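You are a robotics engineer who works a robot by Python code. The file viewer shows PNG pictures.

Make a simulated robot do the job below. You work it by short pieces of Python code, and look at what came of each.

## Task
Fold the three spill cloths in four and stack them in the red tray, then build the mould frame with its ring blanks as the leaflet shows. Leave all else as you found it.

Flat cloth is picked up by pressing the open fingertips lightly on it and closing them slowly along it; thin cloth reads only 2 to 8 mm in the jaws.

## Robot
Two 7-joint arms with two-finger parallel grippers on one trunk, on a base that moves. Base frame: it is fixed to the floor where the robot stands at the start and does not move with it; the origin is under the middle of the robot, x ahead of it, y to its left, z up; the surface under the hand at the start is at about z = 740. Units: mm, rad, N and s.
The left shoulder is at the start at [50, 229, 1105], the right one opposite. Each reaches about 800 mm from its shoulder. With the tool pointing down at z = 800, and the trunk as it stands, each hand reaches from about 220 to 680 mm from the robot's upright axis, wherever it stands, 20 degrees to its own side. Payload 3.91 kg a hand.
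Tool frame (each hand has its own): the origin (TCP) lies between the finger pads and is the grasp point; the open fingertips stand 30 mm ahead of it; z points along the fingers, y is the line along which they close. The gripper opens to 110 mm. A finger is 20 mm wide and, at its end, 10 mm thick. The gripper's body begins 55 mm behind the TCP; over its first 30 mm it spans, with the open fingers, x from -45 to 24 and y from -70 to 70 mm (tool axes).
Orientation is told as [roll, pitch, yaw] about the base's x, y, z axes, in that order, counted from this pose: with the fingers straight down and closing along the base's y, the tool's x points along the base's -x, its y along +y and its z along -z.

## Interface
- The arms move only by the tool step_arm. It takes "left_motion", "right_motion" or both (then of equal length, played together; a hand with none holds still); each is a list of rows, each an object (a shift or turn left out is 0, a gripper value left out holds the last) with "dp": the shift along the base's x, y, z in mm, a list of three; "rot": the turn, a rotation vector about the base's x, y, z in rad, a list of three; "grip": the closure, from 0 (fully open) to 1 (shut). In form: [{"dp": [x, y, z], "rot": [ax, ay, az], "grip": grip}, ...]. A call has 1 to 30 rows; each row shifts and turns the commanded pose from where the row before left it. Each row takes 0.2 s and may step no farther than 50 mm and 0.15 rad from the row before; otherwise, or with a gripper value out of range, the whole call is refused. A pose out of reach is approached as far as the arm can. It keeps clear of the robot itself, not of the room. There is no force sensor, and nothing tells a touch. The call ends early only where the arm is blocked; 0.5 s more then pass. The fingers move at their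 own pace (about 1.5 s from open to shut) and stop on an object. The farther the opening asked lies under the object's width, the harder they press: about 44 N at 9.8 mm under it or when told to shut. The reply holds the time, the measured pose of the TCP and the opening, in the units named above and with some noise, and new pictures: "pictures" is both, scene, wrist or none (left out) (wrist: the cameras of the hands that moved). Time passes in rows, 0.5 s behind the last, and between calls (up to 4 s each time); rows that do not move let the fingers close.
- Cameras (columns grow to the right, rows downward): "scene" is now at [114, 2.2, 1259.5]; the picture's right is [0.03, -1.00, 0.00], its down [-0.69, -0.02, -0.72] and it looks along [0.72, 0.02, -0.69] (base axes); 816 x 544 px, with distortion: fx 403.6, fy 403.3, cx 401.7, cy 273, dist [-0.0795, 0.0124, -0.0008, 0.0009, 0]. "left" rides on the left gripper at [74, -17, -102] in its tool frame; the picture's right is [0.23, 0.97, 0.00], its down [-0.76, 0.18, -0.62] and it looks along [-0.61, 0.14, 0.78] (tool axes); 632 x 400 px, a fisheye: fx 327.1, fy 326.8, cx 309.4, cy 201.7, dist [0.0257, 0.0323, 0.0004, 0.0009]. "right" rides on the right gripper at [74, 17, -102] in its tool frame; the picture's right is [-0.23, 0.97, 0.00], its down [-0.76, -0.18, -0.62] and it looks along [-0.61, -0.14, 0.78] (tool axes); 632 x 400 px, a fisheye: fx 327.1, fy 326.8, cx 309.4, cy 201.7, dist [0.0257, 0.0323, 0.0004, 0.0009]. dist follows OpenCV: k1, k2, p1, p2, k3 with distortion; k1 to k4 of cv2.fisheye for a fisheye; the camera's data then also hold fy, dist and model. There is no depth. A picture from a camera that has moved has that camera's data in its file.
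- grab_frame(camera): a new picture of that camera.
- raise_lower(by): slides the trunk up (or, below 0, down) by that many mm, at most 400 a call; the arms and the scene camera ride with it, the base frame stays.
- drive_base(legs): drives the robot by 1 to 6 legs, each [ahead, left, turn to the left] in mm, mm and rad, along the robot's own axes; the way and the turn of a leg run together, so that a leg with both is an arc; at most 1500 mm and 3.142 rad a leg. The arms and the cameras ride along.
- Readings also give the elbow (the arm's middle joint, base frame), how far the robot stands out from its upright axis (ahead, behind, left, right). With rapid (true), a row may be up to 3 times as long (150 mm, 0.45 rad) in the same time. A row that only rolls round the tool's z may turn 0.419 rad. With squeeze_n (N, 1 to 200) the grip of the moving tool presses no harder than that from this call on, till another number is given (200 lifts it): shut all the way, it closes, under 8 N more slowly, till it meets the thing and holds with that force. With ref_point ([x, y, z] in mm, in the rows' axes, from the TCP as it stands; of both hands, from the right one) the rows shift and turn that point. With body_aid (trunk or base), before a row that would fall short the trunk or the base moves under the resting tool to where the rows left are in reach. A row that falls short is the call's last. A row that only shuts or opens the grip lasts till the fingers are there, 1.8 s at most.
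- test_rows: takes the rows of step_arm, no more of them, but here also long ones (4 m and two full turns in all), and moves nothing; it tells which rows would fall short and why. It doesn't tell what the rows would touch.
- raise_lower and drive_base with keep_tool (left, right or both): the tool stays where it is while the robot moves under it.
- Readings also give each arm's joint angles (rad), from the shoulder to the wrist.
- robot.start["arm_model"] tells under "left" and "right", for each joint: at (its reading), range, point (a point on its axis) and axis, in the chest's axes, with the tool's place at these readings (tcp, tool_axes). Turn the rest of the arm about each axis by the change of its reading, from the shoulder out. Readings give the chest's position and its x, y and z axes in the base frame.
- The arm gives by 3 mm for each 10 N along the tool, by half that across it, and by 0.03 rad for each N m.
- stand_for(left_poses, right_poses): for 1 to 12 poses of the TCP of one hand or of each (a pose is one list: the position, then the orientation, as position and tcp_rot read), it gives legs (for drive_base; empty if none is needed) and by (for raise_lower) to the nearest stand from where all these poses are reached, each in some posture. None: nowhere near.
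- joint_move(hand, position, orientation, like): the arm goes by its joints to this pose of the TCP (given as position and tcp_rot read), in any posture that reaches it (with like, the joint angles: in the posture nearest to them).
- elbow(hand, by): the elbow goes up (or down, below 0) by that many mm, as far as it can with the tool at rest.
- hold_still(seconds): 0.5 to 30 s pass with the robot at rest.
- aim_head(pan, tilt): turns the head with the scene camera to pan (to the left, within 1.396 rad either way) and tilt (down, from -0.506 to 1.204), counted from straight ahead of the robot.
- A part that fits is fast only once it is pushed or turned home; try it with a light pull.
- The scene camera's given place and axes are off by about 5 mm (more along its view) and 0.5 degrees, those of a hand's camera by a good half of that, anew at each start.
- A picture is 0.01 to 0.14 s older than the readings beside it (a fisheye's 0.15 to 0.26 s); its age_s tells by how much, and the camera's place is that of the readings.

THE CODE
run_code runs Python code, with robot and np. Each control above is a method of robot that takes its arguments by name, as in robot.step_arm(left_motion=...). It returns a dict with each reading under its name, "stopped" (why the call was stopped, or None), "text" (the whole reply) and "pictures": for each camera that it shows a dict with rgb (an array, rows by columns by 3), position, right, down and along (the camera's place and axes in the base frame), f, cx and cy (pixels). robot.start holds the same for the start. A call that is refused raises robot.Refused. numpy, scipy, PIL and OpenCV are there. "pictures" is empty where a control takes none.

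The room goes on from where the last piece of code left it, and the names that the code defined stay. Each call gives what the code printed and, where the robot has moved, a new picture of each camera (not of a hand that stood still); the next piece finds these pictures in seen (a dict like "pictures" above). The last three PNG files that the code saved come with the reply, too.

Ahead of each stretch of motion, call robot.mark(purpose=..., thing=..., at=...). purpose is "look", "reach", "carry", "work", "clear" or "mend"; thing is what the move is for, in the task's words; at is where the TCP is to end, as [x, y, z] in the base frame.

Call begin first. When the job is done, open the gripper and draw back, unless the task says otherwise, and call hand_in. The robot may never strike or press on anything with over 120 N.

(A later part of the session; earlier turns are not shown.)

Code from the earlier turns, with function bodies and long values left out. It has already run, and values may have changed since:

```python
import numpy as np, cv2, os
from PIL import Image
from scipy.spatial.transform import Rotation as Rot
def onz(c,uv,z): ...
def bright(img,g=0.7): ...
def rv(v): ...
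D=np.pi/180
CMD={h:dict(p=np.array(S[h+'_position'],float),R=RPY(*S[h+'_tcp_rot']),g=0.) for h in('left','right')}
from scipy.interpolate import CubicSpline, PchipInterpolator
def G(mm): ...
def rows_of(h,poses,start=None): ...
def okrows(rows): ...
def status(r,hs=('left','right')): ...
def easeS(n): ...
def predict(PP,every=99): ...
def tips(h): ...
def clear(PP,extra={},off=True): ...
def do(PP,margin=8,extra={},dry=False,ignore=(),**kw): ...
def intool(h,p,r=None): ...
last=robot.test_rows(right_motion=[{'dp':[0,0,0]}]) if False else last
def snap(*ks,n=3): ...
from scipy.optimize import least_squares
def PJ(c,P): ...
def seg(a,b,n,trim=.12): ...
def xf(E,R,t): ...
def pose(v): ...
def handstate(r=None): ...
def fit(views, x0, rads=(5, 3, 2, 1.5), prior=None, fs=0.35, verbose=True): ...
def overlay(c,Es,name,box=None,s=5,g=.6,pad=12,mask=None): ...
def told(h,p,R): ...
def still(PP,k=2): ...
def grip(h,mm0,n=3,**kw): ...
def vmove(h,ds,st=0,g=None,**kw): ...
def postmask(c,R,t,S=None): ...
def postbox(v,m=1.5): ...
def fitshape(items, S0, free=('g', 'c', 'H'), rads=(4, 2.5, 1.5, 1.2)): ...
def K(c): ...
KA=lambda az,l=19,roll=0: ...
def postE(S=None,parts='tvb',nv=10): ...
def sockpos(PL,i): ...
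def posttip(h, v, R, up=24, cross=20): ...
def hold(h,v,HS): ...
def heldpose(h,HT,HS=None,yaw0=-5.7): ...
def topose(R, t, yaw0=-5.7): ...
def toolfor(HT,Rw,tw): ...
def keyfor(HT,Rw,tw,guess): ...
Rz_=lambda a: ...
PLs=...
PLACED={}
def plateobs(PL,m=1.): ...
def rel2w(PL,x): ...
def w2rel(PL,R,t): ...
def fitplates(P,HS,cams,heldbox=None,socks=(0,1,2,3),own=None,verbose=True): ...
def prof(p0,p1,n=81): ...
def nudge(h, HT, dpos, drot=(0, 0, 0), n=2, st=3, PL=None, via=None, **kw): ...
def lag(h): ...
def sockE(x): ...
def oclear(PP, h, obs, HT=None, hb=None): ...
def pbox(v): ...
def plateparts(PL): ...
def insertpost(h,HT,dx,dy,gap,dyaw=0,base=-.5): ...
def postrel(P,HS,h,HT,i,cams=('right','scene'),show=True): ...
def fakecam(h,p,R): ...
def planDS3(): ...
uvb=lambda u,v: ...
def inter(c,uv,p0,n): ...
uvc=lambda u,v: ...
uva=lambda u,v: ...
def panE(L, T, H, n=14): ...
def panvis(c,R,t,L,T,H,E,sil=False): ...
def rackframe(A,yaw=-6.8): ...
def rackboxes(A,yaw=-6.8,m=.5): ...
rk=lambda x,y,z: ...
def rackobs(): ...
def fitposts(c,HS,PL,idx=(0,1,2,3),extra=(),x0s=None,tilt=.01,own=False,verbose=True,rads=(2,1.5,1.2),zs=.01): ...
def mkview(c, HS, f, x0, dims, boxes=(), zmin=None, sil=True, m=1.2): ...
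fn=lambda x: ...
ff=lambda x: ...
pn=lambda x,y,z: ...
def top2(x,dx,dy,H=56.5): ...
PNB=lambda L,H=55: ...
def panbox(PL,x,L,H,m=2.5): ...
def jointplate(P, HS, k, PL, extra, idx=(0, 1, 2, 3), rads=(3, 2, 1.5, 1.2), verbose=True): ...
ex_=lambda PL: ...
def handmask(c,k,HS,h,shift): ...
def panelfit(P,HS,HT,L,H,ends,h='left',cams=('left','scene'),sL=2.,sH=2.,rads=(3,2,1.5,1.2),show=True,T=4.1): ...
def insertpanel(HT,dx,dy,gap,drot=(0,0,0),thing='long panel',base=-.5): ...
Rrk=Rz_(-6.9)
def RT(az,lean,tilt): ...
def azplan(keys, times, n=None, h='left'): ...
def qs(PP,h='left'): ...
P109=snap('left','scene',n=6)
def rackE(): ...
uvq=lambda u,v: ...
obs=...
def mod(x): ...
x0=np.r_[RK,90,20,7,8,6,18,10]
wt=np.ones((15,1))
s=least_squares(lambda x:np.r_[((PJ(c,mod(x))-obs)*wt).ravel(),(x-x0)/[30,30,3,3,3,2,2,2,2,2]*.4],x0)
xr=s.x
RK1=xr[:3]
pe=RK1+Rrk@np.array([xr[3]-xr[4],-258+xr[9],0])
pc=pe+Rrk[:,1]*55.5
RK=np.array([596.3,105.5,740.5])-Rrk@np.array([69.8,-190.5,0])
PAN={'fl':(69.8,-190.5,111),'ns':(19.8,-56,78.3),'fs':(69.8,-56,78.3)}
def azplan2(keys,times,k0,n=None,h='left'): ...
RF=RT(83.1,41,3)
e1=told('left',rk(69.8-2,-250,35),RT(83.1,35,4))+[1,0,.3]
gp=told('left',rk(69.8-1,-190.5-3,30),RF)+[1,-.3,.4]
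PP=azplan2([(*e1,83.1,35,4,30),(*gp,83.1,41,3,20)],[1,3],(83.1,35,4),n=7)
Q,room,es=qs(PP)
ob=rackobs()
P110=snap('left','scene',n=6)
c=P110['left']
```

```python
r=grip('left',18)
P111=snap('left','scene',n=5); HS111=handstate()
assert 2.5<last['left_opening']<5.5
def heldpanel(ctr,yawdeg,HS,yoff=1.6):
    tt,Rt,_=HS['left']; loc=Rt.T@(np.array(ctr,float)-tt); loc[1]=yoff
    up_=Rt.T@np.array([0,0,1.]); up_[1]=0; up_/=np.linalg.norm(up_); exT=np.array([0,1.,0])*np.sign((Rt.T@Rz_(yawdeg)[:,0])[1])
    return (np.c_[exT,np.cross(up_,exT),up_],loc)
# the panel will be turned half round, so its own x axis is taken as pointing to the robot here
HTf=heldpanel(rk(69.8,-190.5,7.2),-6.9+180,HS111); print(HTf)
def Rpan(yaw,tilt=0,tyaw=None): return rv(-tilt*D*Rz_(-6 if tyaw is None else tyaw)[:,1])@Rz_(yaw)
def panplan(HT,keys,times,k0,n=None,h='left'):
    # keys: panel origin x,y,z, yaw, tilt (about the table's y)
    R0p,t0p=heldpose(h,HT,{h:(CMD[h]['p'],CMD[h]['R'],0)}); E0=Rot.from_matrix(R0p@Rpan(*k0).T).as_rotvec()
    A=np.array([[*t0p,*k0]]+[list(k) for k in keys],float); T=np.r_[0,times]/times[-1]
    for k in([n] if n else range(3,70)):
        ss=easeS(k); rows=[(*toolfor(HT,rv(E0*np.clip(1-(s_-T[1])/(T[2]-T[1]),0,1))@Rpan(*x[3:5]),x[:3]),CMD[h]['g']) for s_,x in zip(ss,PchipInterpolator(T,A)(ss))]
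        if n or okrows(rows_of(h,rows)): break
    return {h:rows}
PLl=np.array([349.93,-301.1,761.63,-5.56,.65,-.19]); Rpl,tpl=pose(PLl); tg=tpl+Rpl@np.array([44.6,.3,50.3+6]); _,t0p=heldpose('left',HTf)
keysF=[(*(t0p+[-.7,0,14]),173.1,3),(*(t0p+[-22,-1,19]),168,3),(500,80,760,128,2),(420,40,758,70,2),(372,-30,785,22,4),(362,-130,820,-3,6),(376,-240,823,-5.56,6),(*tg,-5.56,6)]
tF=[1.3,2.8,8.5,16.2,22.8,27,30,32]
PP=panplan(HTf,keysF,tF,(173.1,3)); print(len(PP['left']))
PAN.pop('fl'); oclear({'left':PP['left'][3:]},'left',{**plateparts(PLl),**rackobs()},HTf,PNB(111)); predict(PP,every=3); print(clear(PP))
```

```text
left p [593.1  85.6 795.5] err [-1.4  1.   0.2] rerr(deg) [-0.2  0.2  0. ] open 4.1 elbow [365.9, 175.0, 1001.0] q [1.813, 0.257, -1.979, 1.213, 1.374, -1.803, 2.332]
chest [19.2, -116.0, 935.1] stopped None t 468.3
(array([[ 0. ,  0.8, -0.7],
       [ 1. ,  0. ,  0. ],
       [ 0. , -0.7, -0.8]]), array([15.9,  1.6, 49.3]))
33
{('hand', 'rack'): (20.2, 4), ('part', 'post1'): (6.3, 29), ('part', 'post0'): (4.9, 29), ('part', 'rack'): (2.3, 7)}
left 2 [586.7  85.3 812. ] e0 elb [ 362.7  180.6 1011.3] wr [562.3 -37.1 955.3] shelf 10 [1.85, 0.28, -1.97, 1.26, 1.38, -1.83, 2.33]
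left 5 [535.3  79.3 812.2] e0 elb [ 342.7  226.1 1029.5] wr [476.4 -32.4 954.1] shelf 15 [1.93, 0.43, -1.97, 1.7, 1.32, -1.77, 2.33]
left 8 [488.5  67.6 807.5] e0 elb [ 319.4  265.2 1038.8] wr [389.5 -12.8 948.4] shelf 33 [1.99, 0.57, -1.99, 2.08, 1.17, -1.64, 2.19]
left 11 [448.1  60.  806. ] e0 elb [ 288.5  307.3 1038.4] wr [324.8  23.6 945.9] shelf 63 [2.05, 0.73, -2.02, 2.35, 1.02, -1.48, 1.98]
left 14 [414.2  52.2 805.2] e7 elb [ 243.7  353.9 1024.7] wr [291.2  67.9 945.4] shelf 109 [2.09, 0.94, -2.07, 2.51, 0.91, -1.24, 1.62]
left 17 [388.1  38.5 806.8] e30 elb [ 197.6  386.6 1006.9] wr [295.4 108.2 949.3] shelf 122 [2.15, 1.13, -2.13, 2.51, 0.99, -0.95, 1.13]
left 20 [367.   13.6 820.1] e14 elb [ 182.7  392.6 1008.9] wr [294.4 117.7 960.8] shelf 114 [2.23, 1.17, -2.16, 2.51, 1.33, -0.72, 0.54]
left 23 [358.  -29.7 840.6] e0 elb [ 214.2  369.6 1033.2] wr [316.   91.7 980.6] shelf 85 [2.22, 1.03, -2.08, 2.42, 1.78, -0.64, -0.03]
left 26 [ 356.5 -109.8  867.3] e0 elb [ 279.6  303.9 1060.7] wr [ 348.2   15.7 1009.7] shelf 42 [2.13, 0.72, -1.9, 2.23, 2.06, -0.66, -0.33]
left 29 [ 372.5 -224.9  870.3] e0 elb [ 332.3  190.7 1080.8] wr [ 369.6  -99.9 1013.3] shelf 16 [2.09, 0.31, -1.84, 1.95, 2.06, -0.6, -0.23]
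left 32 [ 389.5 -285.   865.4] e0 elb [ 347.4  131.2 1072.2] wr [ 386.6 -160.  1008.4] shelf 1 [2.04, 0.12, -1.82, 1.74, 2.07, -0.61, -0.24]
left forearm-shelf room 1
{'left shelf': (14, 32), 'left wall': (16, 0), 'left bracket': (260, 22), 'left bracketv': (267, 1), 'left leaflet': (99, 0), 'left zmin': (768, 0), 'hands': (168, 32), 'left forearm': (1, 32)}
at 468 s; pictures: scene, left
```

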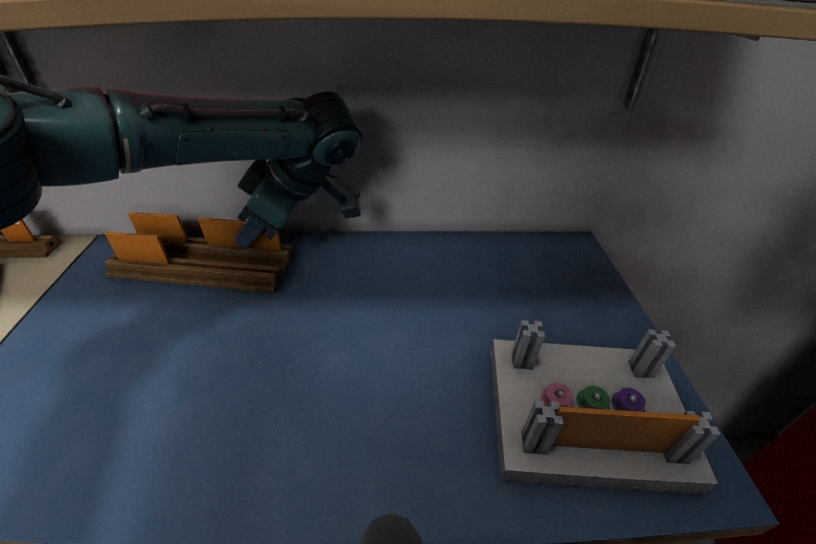

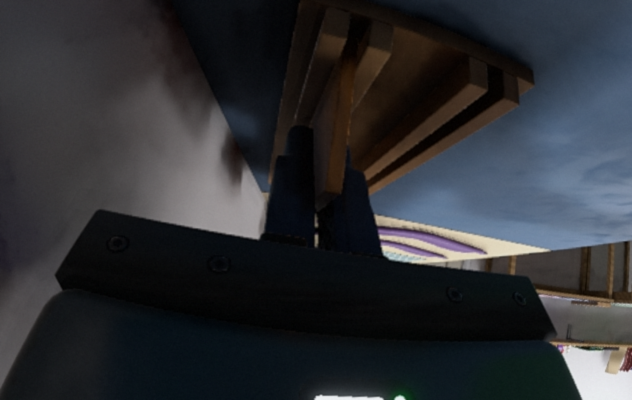

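```python
keys1=[(*(t0p+[-.7,0,13.5]),173.1,3),(*(t0p+[-24,-1,17.5]),169,3),(525,72,766,140,2),(482,15,764,92,2),(450,-55,768,42,3)]
PP=panplan(HTf,keys1,[1.3,3,7.4,14,21],(173.1,3)); print(len(PP['left']))
o=oclear({'left':PP['left'][2:]},'left',{**plateparts(PLl),**rackobs()},HTf,PNB(111)); Q,room,es=qs(PP); print(np.round(room).tolist(),es.max())
assert o['part','rack'][0]>3.5 and es.max()<1
robot.mark(purpose='carry',thing='long panel',at=toolfor(HTf,Rpan(-5.56,6),tg)[0].tolist())
do(PP,margin=9)
```

```text
22
{('hand', 'rack'): (20.9, 0), ('hand', 'wall'): (17.0, 0), ('part', 'rack'): (4.4, 0)}
[15.0, 13.0, 11.0, 10.0, 10.0, 12.0, 14.0, 17.0, 21.0, 26.0, 31.0, 37.0, 43.0, 50.0, 58.0, 65.0, 72.0, 78.0, 83.0, 85.0, 85.0, 85.0] 8.219296950859737e-06
{'left wall': (16, 0), 'left zmin': (768, 0), 'left forearm': (10, 3)}
22 rows: every row is in reach
left p [432.  -39.8 814.7] err [-0.9  1.  -0.2] rerr(deg) [-0.4  0.  -0.1] open 4.0 elbow [265.0, 333.8, 1029.0] q [2.058, 0.85, -2.028, 2.321, 1.164, -0.721, 0.853]
chest [19.2, -116.0, 935.0] stopped None t 473.1
at 473 s; pictures: scene, left
```

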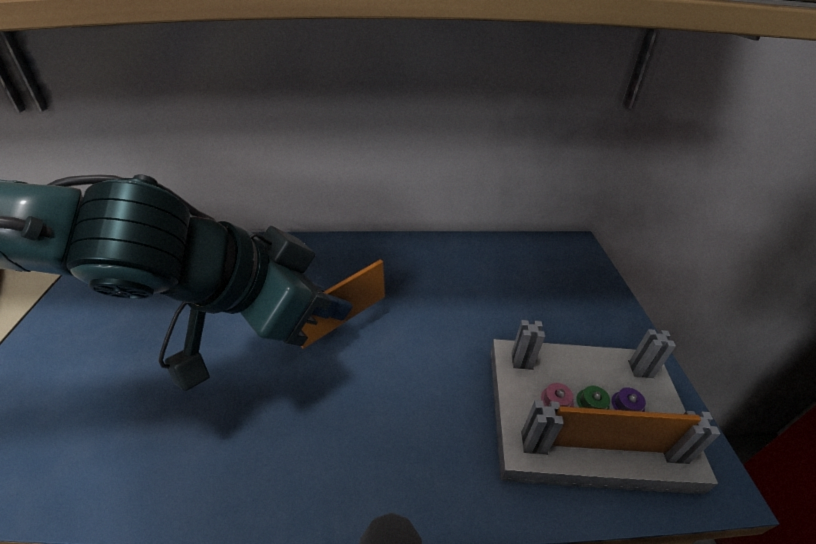

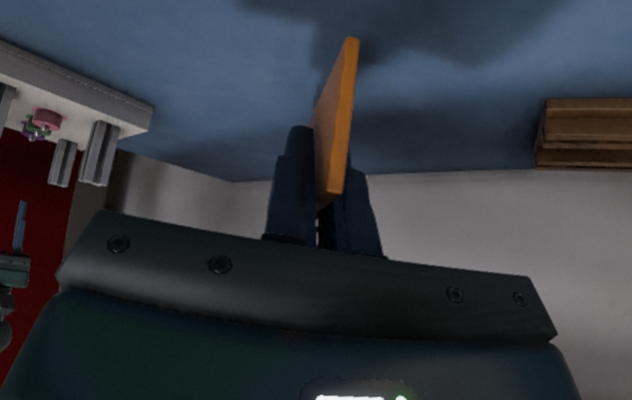

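```python
r=robot.elbow(hand='left',by=-130); last=r; status(r,('left',))
keys2=[(405,-95,792,20,4),(372,-150,820,0,6),(378,-240,824,-5.56,6),(*tg,-5.56,6)]
PP=panplan(HTf,keys2,[3.4,6.6,9.4,11.4],(42,3),n=13); print(okrows(rows_of('left',PP['left'])))
o=oclear(PP,'left',{**plateparts(PLl),**rackobs()},HTf,PNB(111)); predict(PP,every=3)
assert min(v[0] for v in o.values())>4
do(still(PP,3),margin=12)
P112=snap('left','scene',n=8); HS112=handstate()
```

```text
left p [432.1 -39.9 814.8] err [-0.8  0.9 -0.1] rerr(deg) [-0.1  0.2  0. ] open 4.0 elbow [275.9, 343.0, 907.2] q [1.41, 0.892, -1.325, 2.32, 1.131, -1.117, 0.634]
chest [19.1, -115.9, 935.5] stopped None t 474.8
True
{('part', 'post1'): (6.3, 12), ('part', 'post0'): (4.9, 12)}
left 2 [409.3 -58.3 827.6] e0 elb [279.9 340.3 913.7] wr [339.6  50.5 967. ] shelf 79 [1.44, 0.88, -1.31, 2.32, 1.29, -1.07, 0.42]
left 5 [ 373.4 -101.5  856.8] e0 elb [307.  312.7 926.6] wr [344.   22.9 997.4] shelf 53 [1.51, 0.76, -1.27, 2.26, 1.57, -1.07, 0.06]
left 8 [ 369.9 -185.3  870.7] e0 elb [356.7 230.7 937.4] wr [ 365.1  -60.1 1013.5] shelf 27 [1.56, 0.45, -1.29, 2.05, 1.63, -1.1, -0.07]
left 11 [ 387.2 -277.8  866.4] e0 elb [378.5 140.5 943.6] wr [ 384.4 -152.8 1009.5] shelf 20 [1.58, 0.15, -1.35, 1.76, 1.57, -1.07, -0.08]
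left 12 [ 389.5 -285.   865.4] e0 elb [379.  133.5 943.5] wr [ 386.6 -160.  1008.4] shelf 20 [1.58, 0.13, -1.35, 1.73, 1.57, -1.07, -0.09]
left forearm-shelf room 20
{'left shelf': (14, 15), 'left zmin': (786, 0), 'left forearm': (20, 11)}
16 rows: every row is in reach
left p [ 388.6 -284.2  865.6] err [-0.9  0.8  0.2] rerr(deg) [ 0.1 -0.2  0. ] open 4.0 elbow [378.0, 134.0, 944.1] q [1.587, 0.129, -1.353, 1.738, 1.571, -1.072, -0.084]
chest [18.9, -115.9, 934.3] stopped None t 478.1
at 478 s; pictures: scene, left
```

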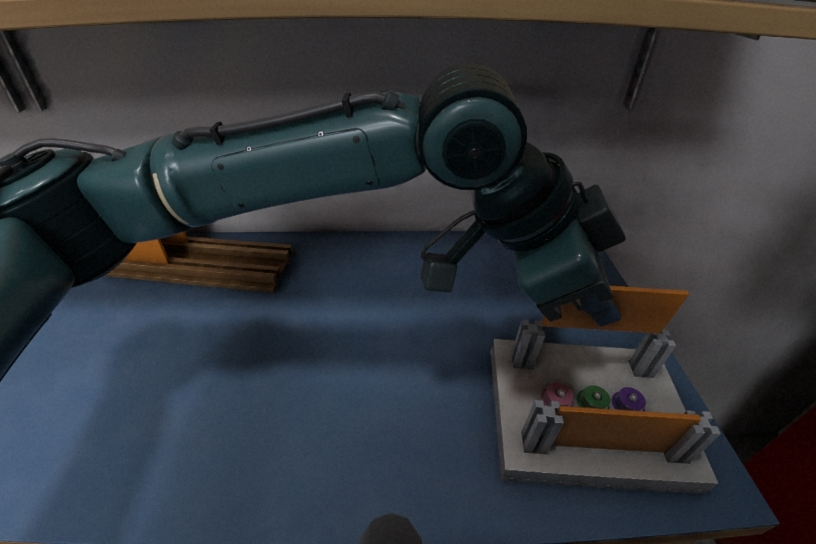

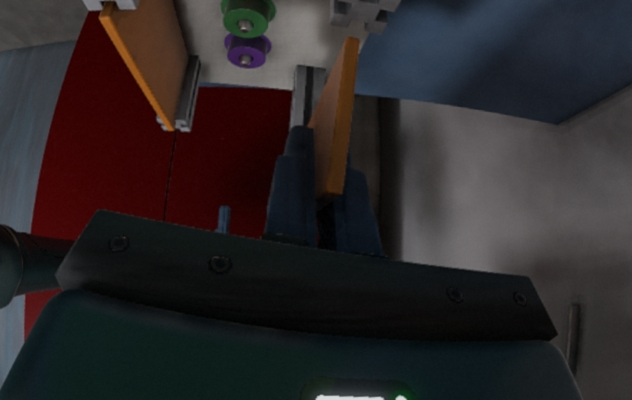

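```python
PLs['left']=PLl.copy()
F=panelfit(P112,HS112,HTf,111,55.2,(0,1),rads=(6,4,2.5,1.5,1.2),sL=.3,sH=.3)
```

```text
n [22, 40, 45, 10, 75, 40, 101, 98, 102, 117, 92, 50] sig 0.19
left [350.18, -301.5, 759.59, -5.44, 0.76, -0.32]
scene [344.28, -297.61, 757.81, -5.46, 0.8, 0.14]
model [43.61, 1.54, 58.4, -0.04, -0.7, -5.82]
fit   [42.53, 1.31, 59.13, -0.49, -0.99, -5.54] L,H [112.2  55. ] +- [0.12, 0.17, 0.16, 0.13, 0.16, 0.13, 0.29, 0.13]
posts [[0.2, 0.18], [-0.6, 0.08], [0.23, 0.32], [-0.18, -0.12]] dz -0.22
end at post 0 offset from groove bottom centre (plate x,y) [-2.2, -0.06] gap to post top 7.86
end at post 1 offset from groove bottom centre (plate x,y) [-2.45, 2.43] gap to post top 9.80
a.png (76, 0, 405, 214) 4.26
b.png (485, 277, 727, 490) 5
at 478 s; pictures: a.png, b.png
```

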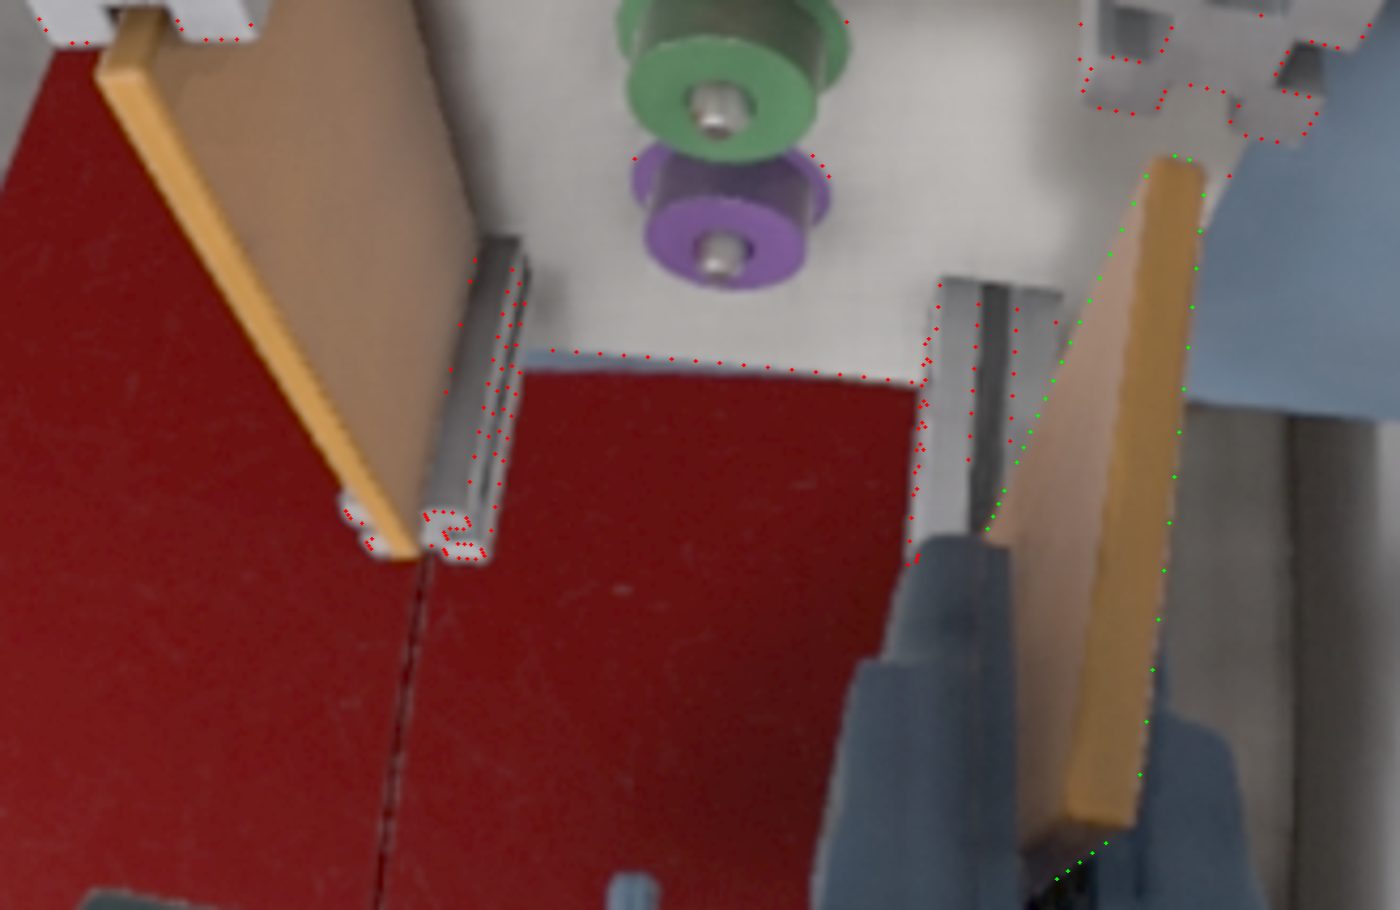

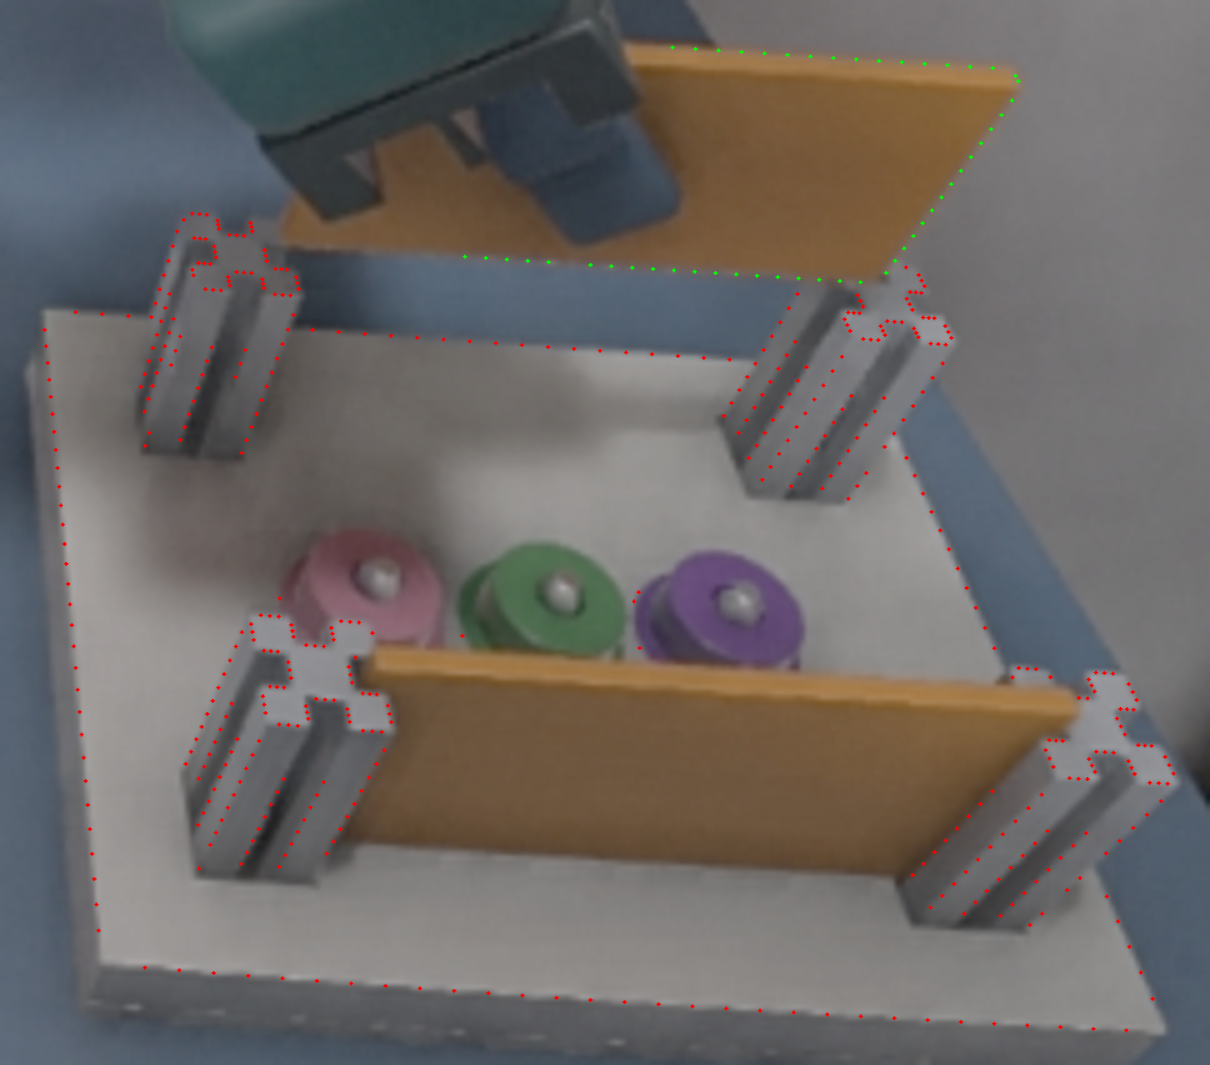

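```python
HTf=F['HT']; POFF=F['po'].copy()
r=nudge('left',HTf,(2.3,-1.2,-5.8),(.8,1.0,0),n=3,st=3)
P113=snap('left','scene',n=8); HS113=handstate()
F=panelfit(P113,HS113,HTf,111.4,55.1,(0,1),rads=(2.5,1.5,1.2),sL=.5,sH=.3)
```

```text
left p [ 391.7 -286.1  860.1] err [-0.7  1.1  0.1] rerr(deg) [ 0.   0.2 -0. ] open 4.0 elbow [379.0, 130.0, 941.1] q [1.58, 0.115, -1.356, 1.709, 1.59, -1.084, -0.101]
chest [18.9, -115.9, 934.3] stopped None t 479.4
n [24, 47, 42, 17, 76, 39, 101, 102, 96, 117, 93, 55] sig 0.19
left [349.86, -301.14, 759.32, -5.47, 0.7, -0.59]
scene [344.36, -297.69, 757.65, -5.44, 0.77, 0.08]
model [45.28, -0.16, 53.33, -0.56, -0.26, -3.96]
fit   [45.32, -0.39, 52.95, -0.71, -0.22, -4.05] L,H [111.6  55.2] +- [0.09, 0.12, 0.13, 0.08, 0.12, 0.09, 0.17, 0.1]
posts [[0.2, 0.21], [-0.46, -0.1], [0.44, 0.21], [-0.08, -0.33]] dz -0.33
end at post 0 offset from groove bottom centre (plate x,y) [0.78, -2.07] gap to post top 2.44
end at post 1 offset from groove bottom centre (plate x,y) [0.04, 1.19] gap to post top 2.87
a.png (66, 0, 402, 211) 4.17
b.png (485, 280, 727, 490) 5
at 479 s; pictures: scene, left, a.png, b.png
```

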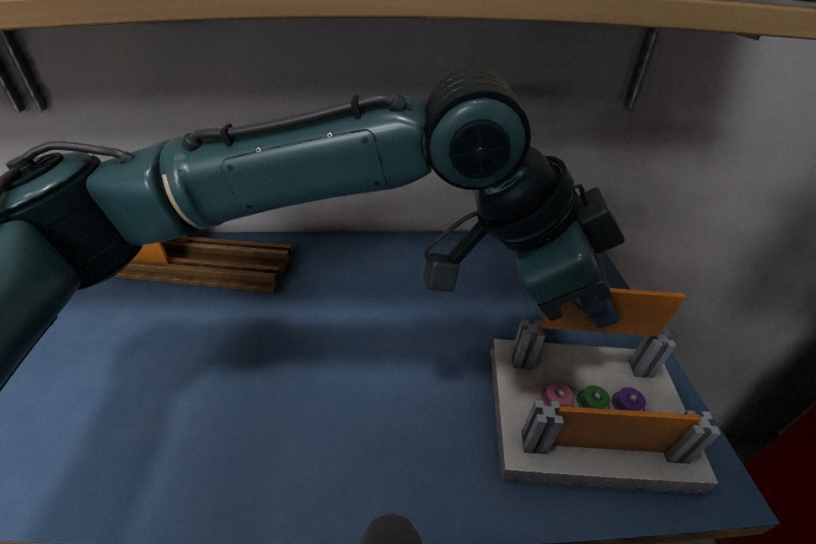

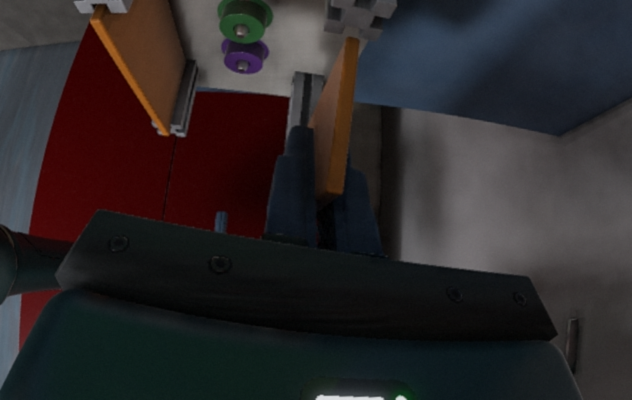

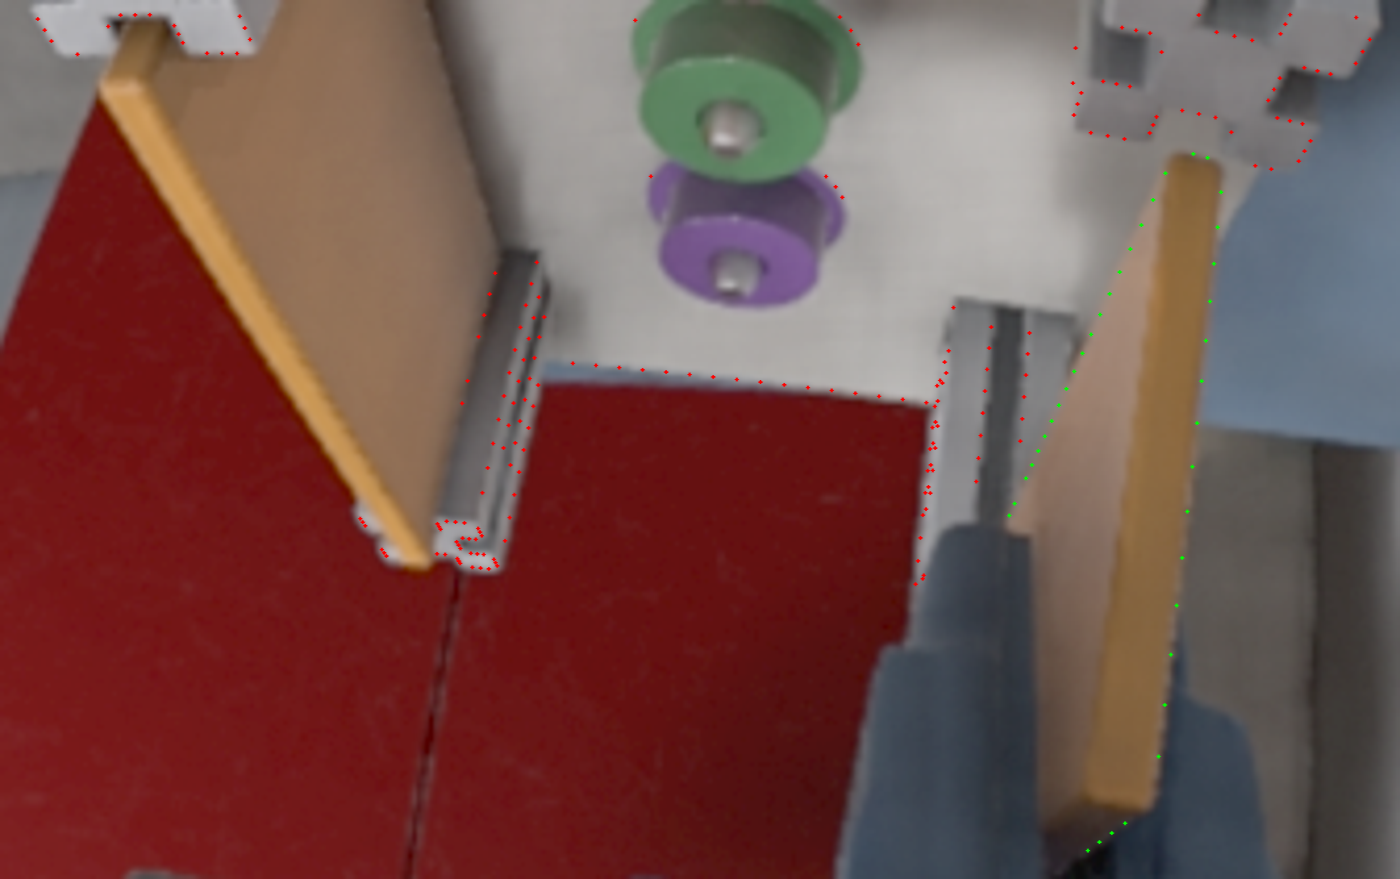

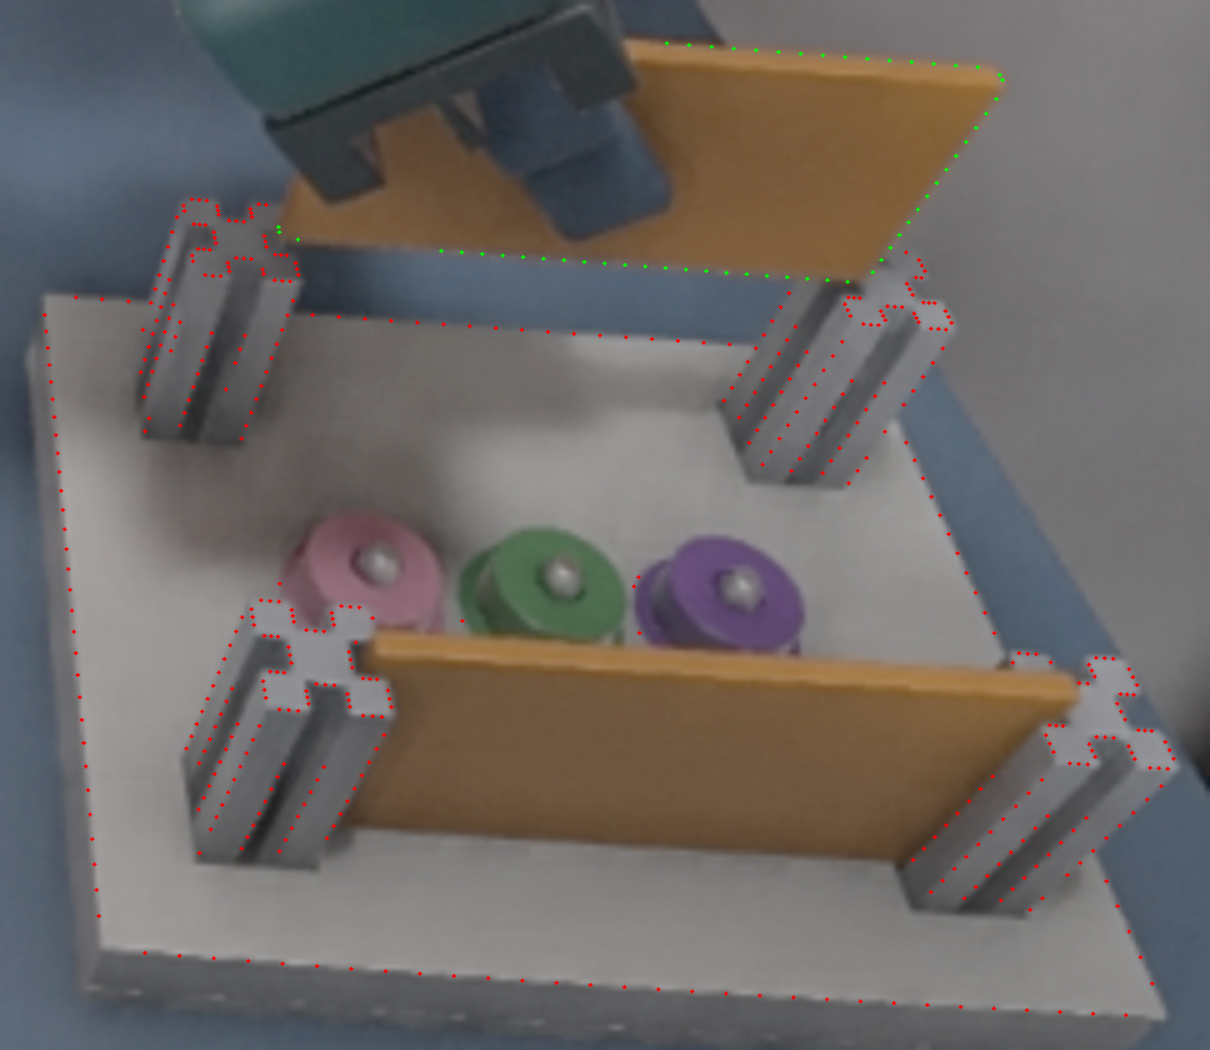

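```python
HTf=F['HT']; POFF=F['po'].copy(); h='left'
robot.mark(purpose='carry',thing='long panel',at=(CMD[h]['p']+[2,0,-53]).tolist())
r=nudge(h,HTf,(-.4,.4,-6.3),(.1,1.0,.35),via=[(.7,.08),(1,.2),(1,.56),(1,1)],st=0)
if lag(h)[2]<1.2:
    r=nudge(h,HTf,(0,0,-42),(0,2.9,0),via=[(.25,.08),(.7,.24),(1,.46),(1,.68),(1,.88),(1,1)],st=0)
    if lag(h)[2]<1.5:
        r=nudge(h,HTf,(0,0,-9),via=[(1,.4),(1,.75),(1,1)],st=1)
P114=snap('left','scene',n=6); HS114=handstate()
print('panel by the arm',np.round(w2rel(PLs['left'],*heldpose('left',HTf)),2))
```

```text
left p [ 392.1 -286.1  854.2] err [-0.7  0.8  0.4] rerr(deg) [-0.1  0.  -0.1] open 4.0 elbow [379.0, 129.9, 936.9] q [1.566, 0.115, -1.361, 1.707, 1.588, -1.079, -0.098]
chest [19.0, -115.9, 934.3] stopped None t 480.5
left p [ 393.8 -286.4  812.3] err [-1.4  0.7  0.4] rerr(deg) [ 0.2  0.  -0.1] open 4.0 elbow [377.9, 129.9, 910.0] q [1.484, 0.117, -1.403, 1.688, 1.566, -1.047, -0.129]
chest [19.0, -115.9, 934.3] stopped None t 482.0
left p [ 393.9 -286.6  807.6] err [-1.3  0.5  4.7] rerr(deg) [ 0.1  0.  -0.1] open 4.0 elbow [376.8, 131.0, 907.1] q [1.471, 0.119, -1.408, 1.688, 1.559, -1.038, -0.134]
chest [18.5, -115.8, 934.5] stopped None t 482.9
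panel by the arm [44.  -1.2  0.2 -0.5 -0.1 -0.3]
at 483 s; pictures: scene, left
```

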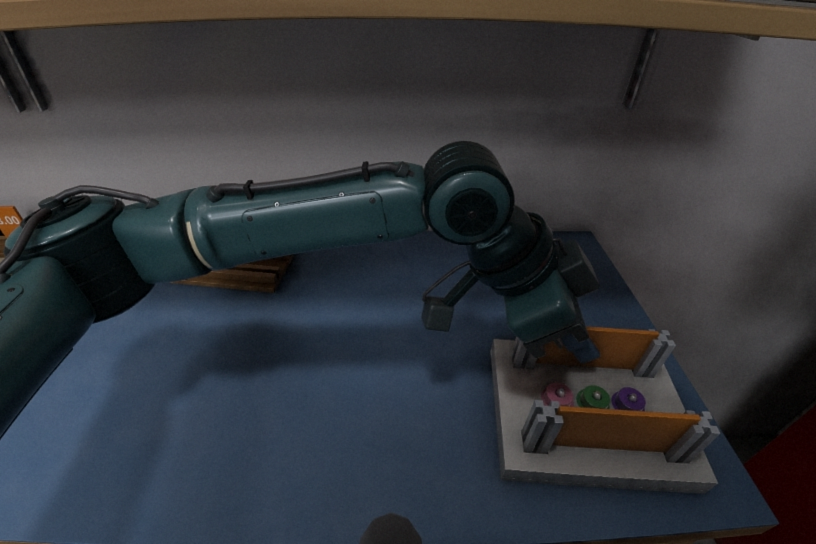

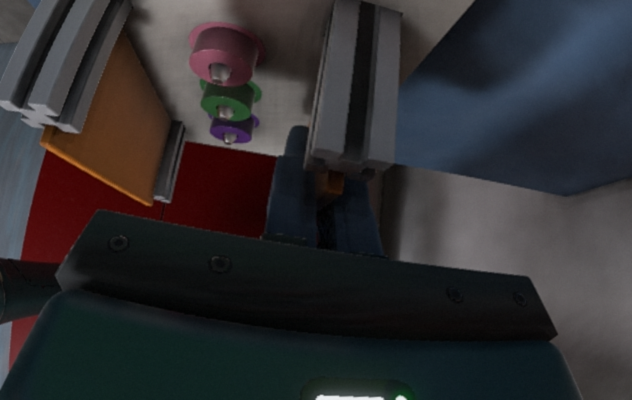

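```python
PLACED['longfar']=((42.9,-55.5,0),(47.2,55.5,55.3))
robot.mark(purpose='clear',thing='long panel',at=[398,-270,850])
r=vmove('left',[(0,0,4.7)],quiet=True)
r=vmove('left',[(0,0,0)],g=G(20),quiet=True)
Rrk=Rz_(-7.0); RK=np.array([549.4,114.3,740.])-Rrk@np.array([19.8,-187,0]); PAN={'ns':(19.8,-57,77.5),'fs':(69.8,-57,77.5)}
t0=tips('left'); z=CMD['left']['R'][:,2]; a0=np.degrees(np.arctan2(z[1],z[0])); l0=np.degrees(np.arccos(-z[2])); print(t0,a0,l0)
RS=RT(-97,22,0); pg=told('left',rk(19.8,-57-39-24,39),RS); print(pg)
keys=[(t0[0],t0[1]+4,804,a0,l0,0,20),(t0[0]+2.5,t0[1]+22,827,a0,l0,0,22),(420,-190,826,-96,39,0,26),(480,-30,797,-97,29,0,30),(538,115,783,-97,23,0,30),(*pg,-97,22,0,30)]
PP=azplan(keys,[1.2,2.4,5,9,12.6,14.6],n=18); print(okrows(rows_of('left',PP['left'])))
Q,room,es=qs(PP); print('room',room.min(),es.max())
o=oclear(PP,'left',{**plateparts(PLs['left']),**rackobs()})
assert min(v[0] for v in o.values())>5
robot.mark(purpose='reach',thing='short panel',at=PP['left'][-1][0].tolist())
do(still(PP,2),margin=12)
P115=snap('left','scene',n=6); HS115=handstate(); c=P115['left']
overlay(c,[xf(panE(77.5,4.1,55.2),Rrk,rk(PAN[k][0],PAN[k][1],6.6)) for k in('ns','fs')],'b.png',box=(270,0,560,230),s=4.8,g=.55)
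```

```text
[ 393.8 -306.3  784.6] -93.97903965861364 39.889899543688855
[555.3 178.7 779.9]
True
room 27.0010502178892 2.8206323522427658e-06
{('hand', 'plate'): (19.4, 0), ('hand', 'rings'): (16.6, 0), ('hand', 'pins'): (22.8, 0), ('hand', 'post0'): (7.7, 4), ('hand', 'longfar'): (6.3, 0), ('hand', 'rack'): (17.3, 17), ('hand', 'ns'): (13.3, 17), ('hand', 'fs'): (18.3, 17)}
{'left shelf': (20, 6), 'left zmin': (775, 16), 'left forearm': (27, 5)}
20 rows: every row is in reach
left p [556.1 191.6 808.2] err [-0.6  1.7  0.4] rerr(deg) [-0.3  0.2 -0.1] open 30.1 elbow [281.1, 338.9, 924.1] q [1.496, 0.876, -1.272, 1.23, 1.826, -1.691, -1.299]
chest [18.9, -115.9, 934.1] stopped None t 488.2
b.png (270, 0, 560, 230) 4.8
at 488 s; pictures: scene, left, b.png
```

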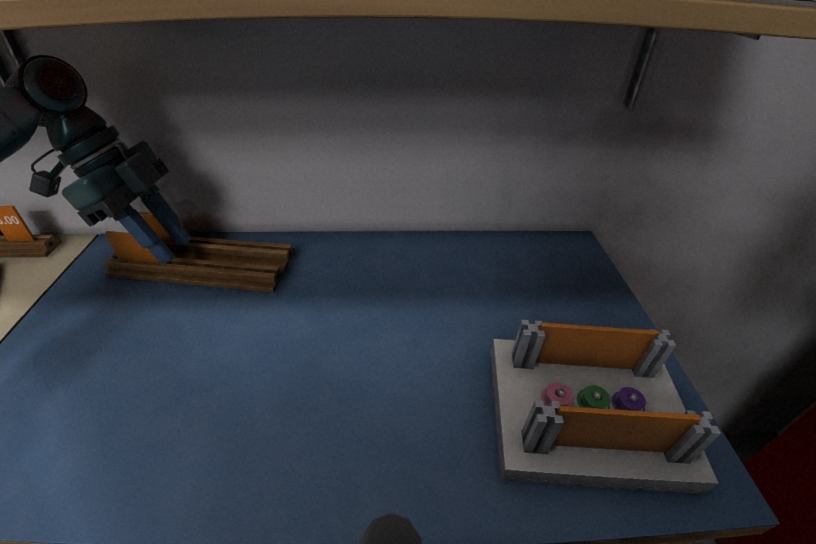

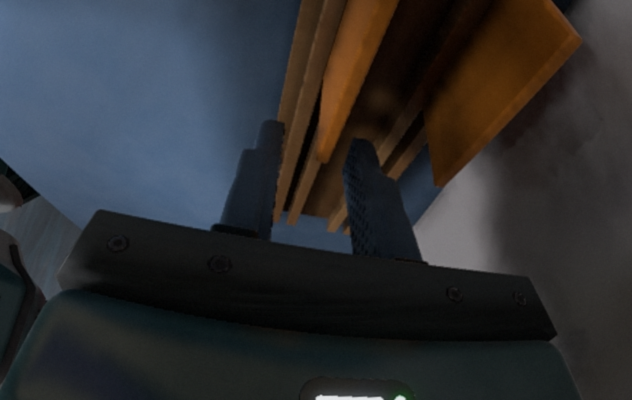

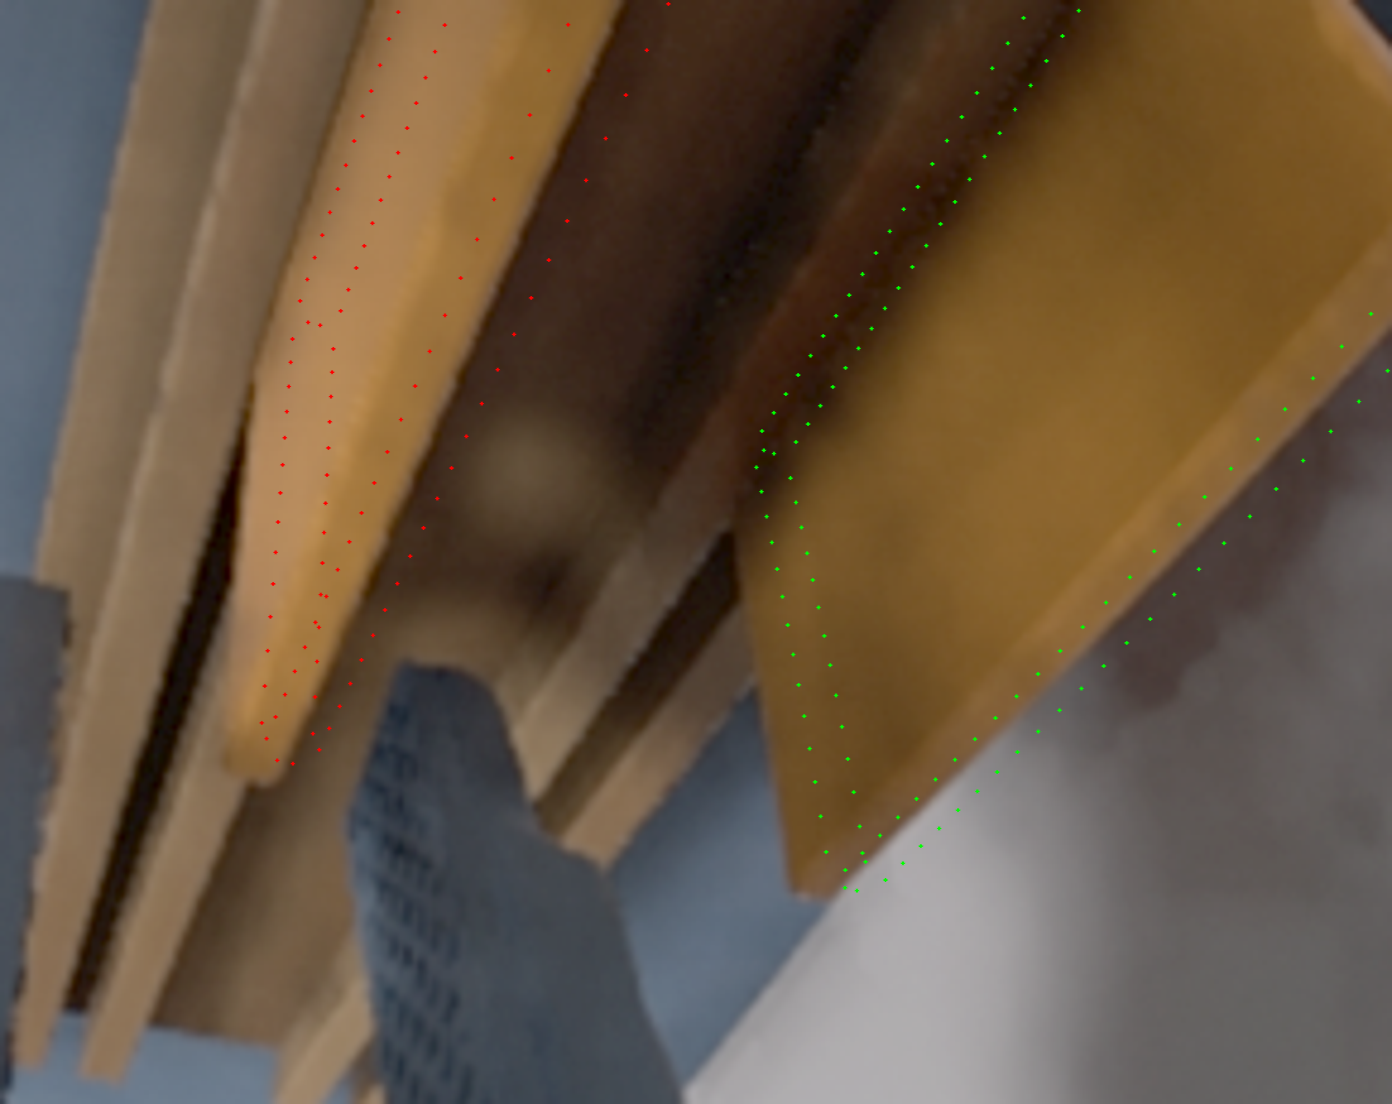

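```python
c=P115['left']; HS=HS115
fn2=lambda x:(Rz_(x[3]),np.array(x[:3])); ff2=lambda x:(Rz_(x[3]),np.array(x[:3])+Rz_(x[3])@[50,x[4],0])
x=np.r_[rk(19.8,-57,6.6)+[-2.5,-1,0],-7,0,77.5]
for rads in ((5,3),(2,1.5,1.2)):
    V=[mkview(c,HS,g,x,lambda x:(x[5],4.1,55.2),zmin=15) for g in(fn2,ff2)]
    x,M=fit(V,x,rads=rads,prior=[9,9,2,2,3,2])
overlay(c,[v[1](x)[m_[2]] for v,m_ in zip(V,M)],'b.png',box=(280,0,632,220),s=4,g=.6)
xns=x.copy(); Rrk=Rz_(x[3]); RK=x[:3]-Rrk@np.array([19.8,-57,6.6]); PAN={'ns':(19.8,-57,x[5]),'fs':(69.8,-57+x[4],x[5])}
RS=RT(x[3]-90,15,0); gp=told('left',rk(19.8,-57+1,6.6+23),RS)+[.4,-1.2,0]; e1=told('left',rk(19.8,-57-45,6.6+28),RT(x[3]-90,20,0))+[.4,-1.2,0]
PP=azplan2([(*e1,x[3]-90,20,0,28),(*gp,x[3]-90,15,0,20)],[1,3],(-97,22,0),n=6)
oclear(PP,'left',rackobs()); do(still(PP,2),margin=12,dry=True)
```

```text
n [35, 45] sig 0.21 px x [562.62, 240.1, 746.31, -7.18, 0.58, 77.6] +- [0.02, 0.15, 0.04, 0.03, 0.15, 0.08]
n [34, 45] sig 0.21 px x [562.62, 240.13, 746.32, -7.18, 0.56, 77.62] +- [0.03, 0.21, 0.04, 0.04, 0.21, 0.11]
b.png (280, 0, 632, 220) 3.98
{('hand', 'rack'): (9.0, 5), ('hand', 'ns'): (7.3, 5), ('hand', 'fs'): (16.0, 0)}
{'left shelf': (34, 0), 'left wall': (37, 7), 'left bracket': (35, 5), 'left zmin': (766, 5)}
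8 rows: every row is in reach
at 488 s; pictures: scene, b.png
```

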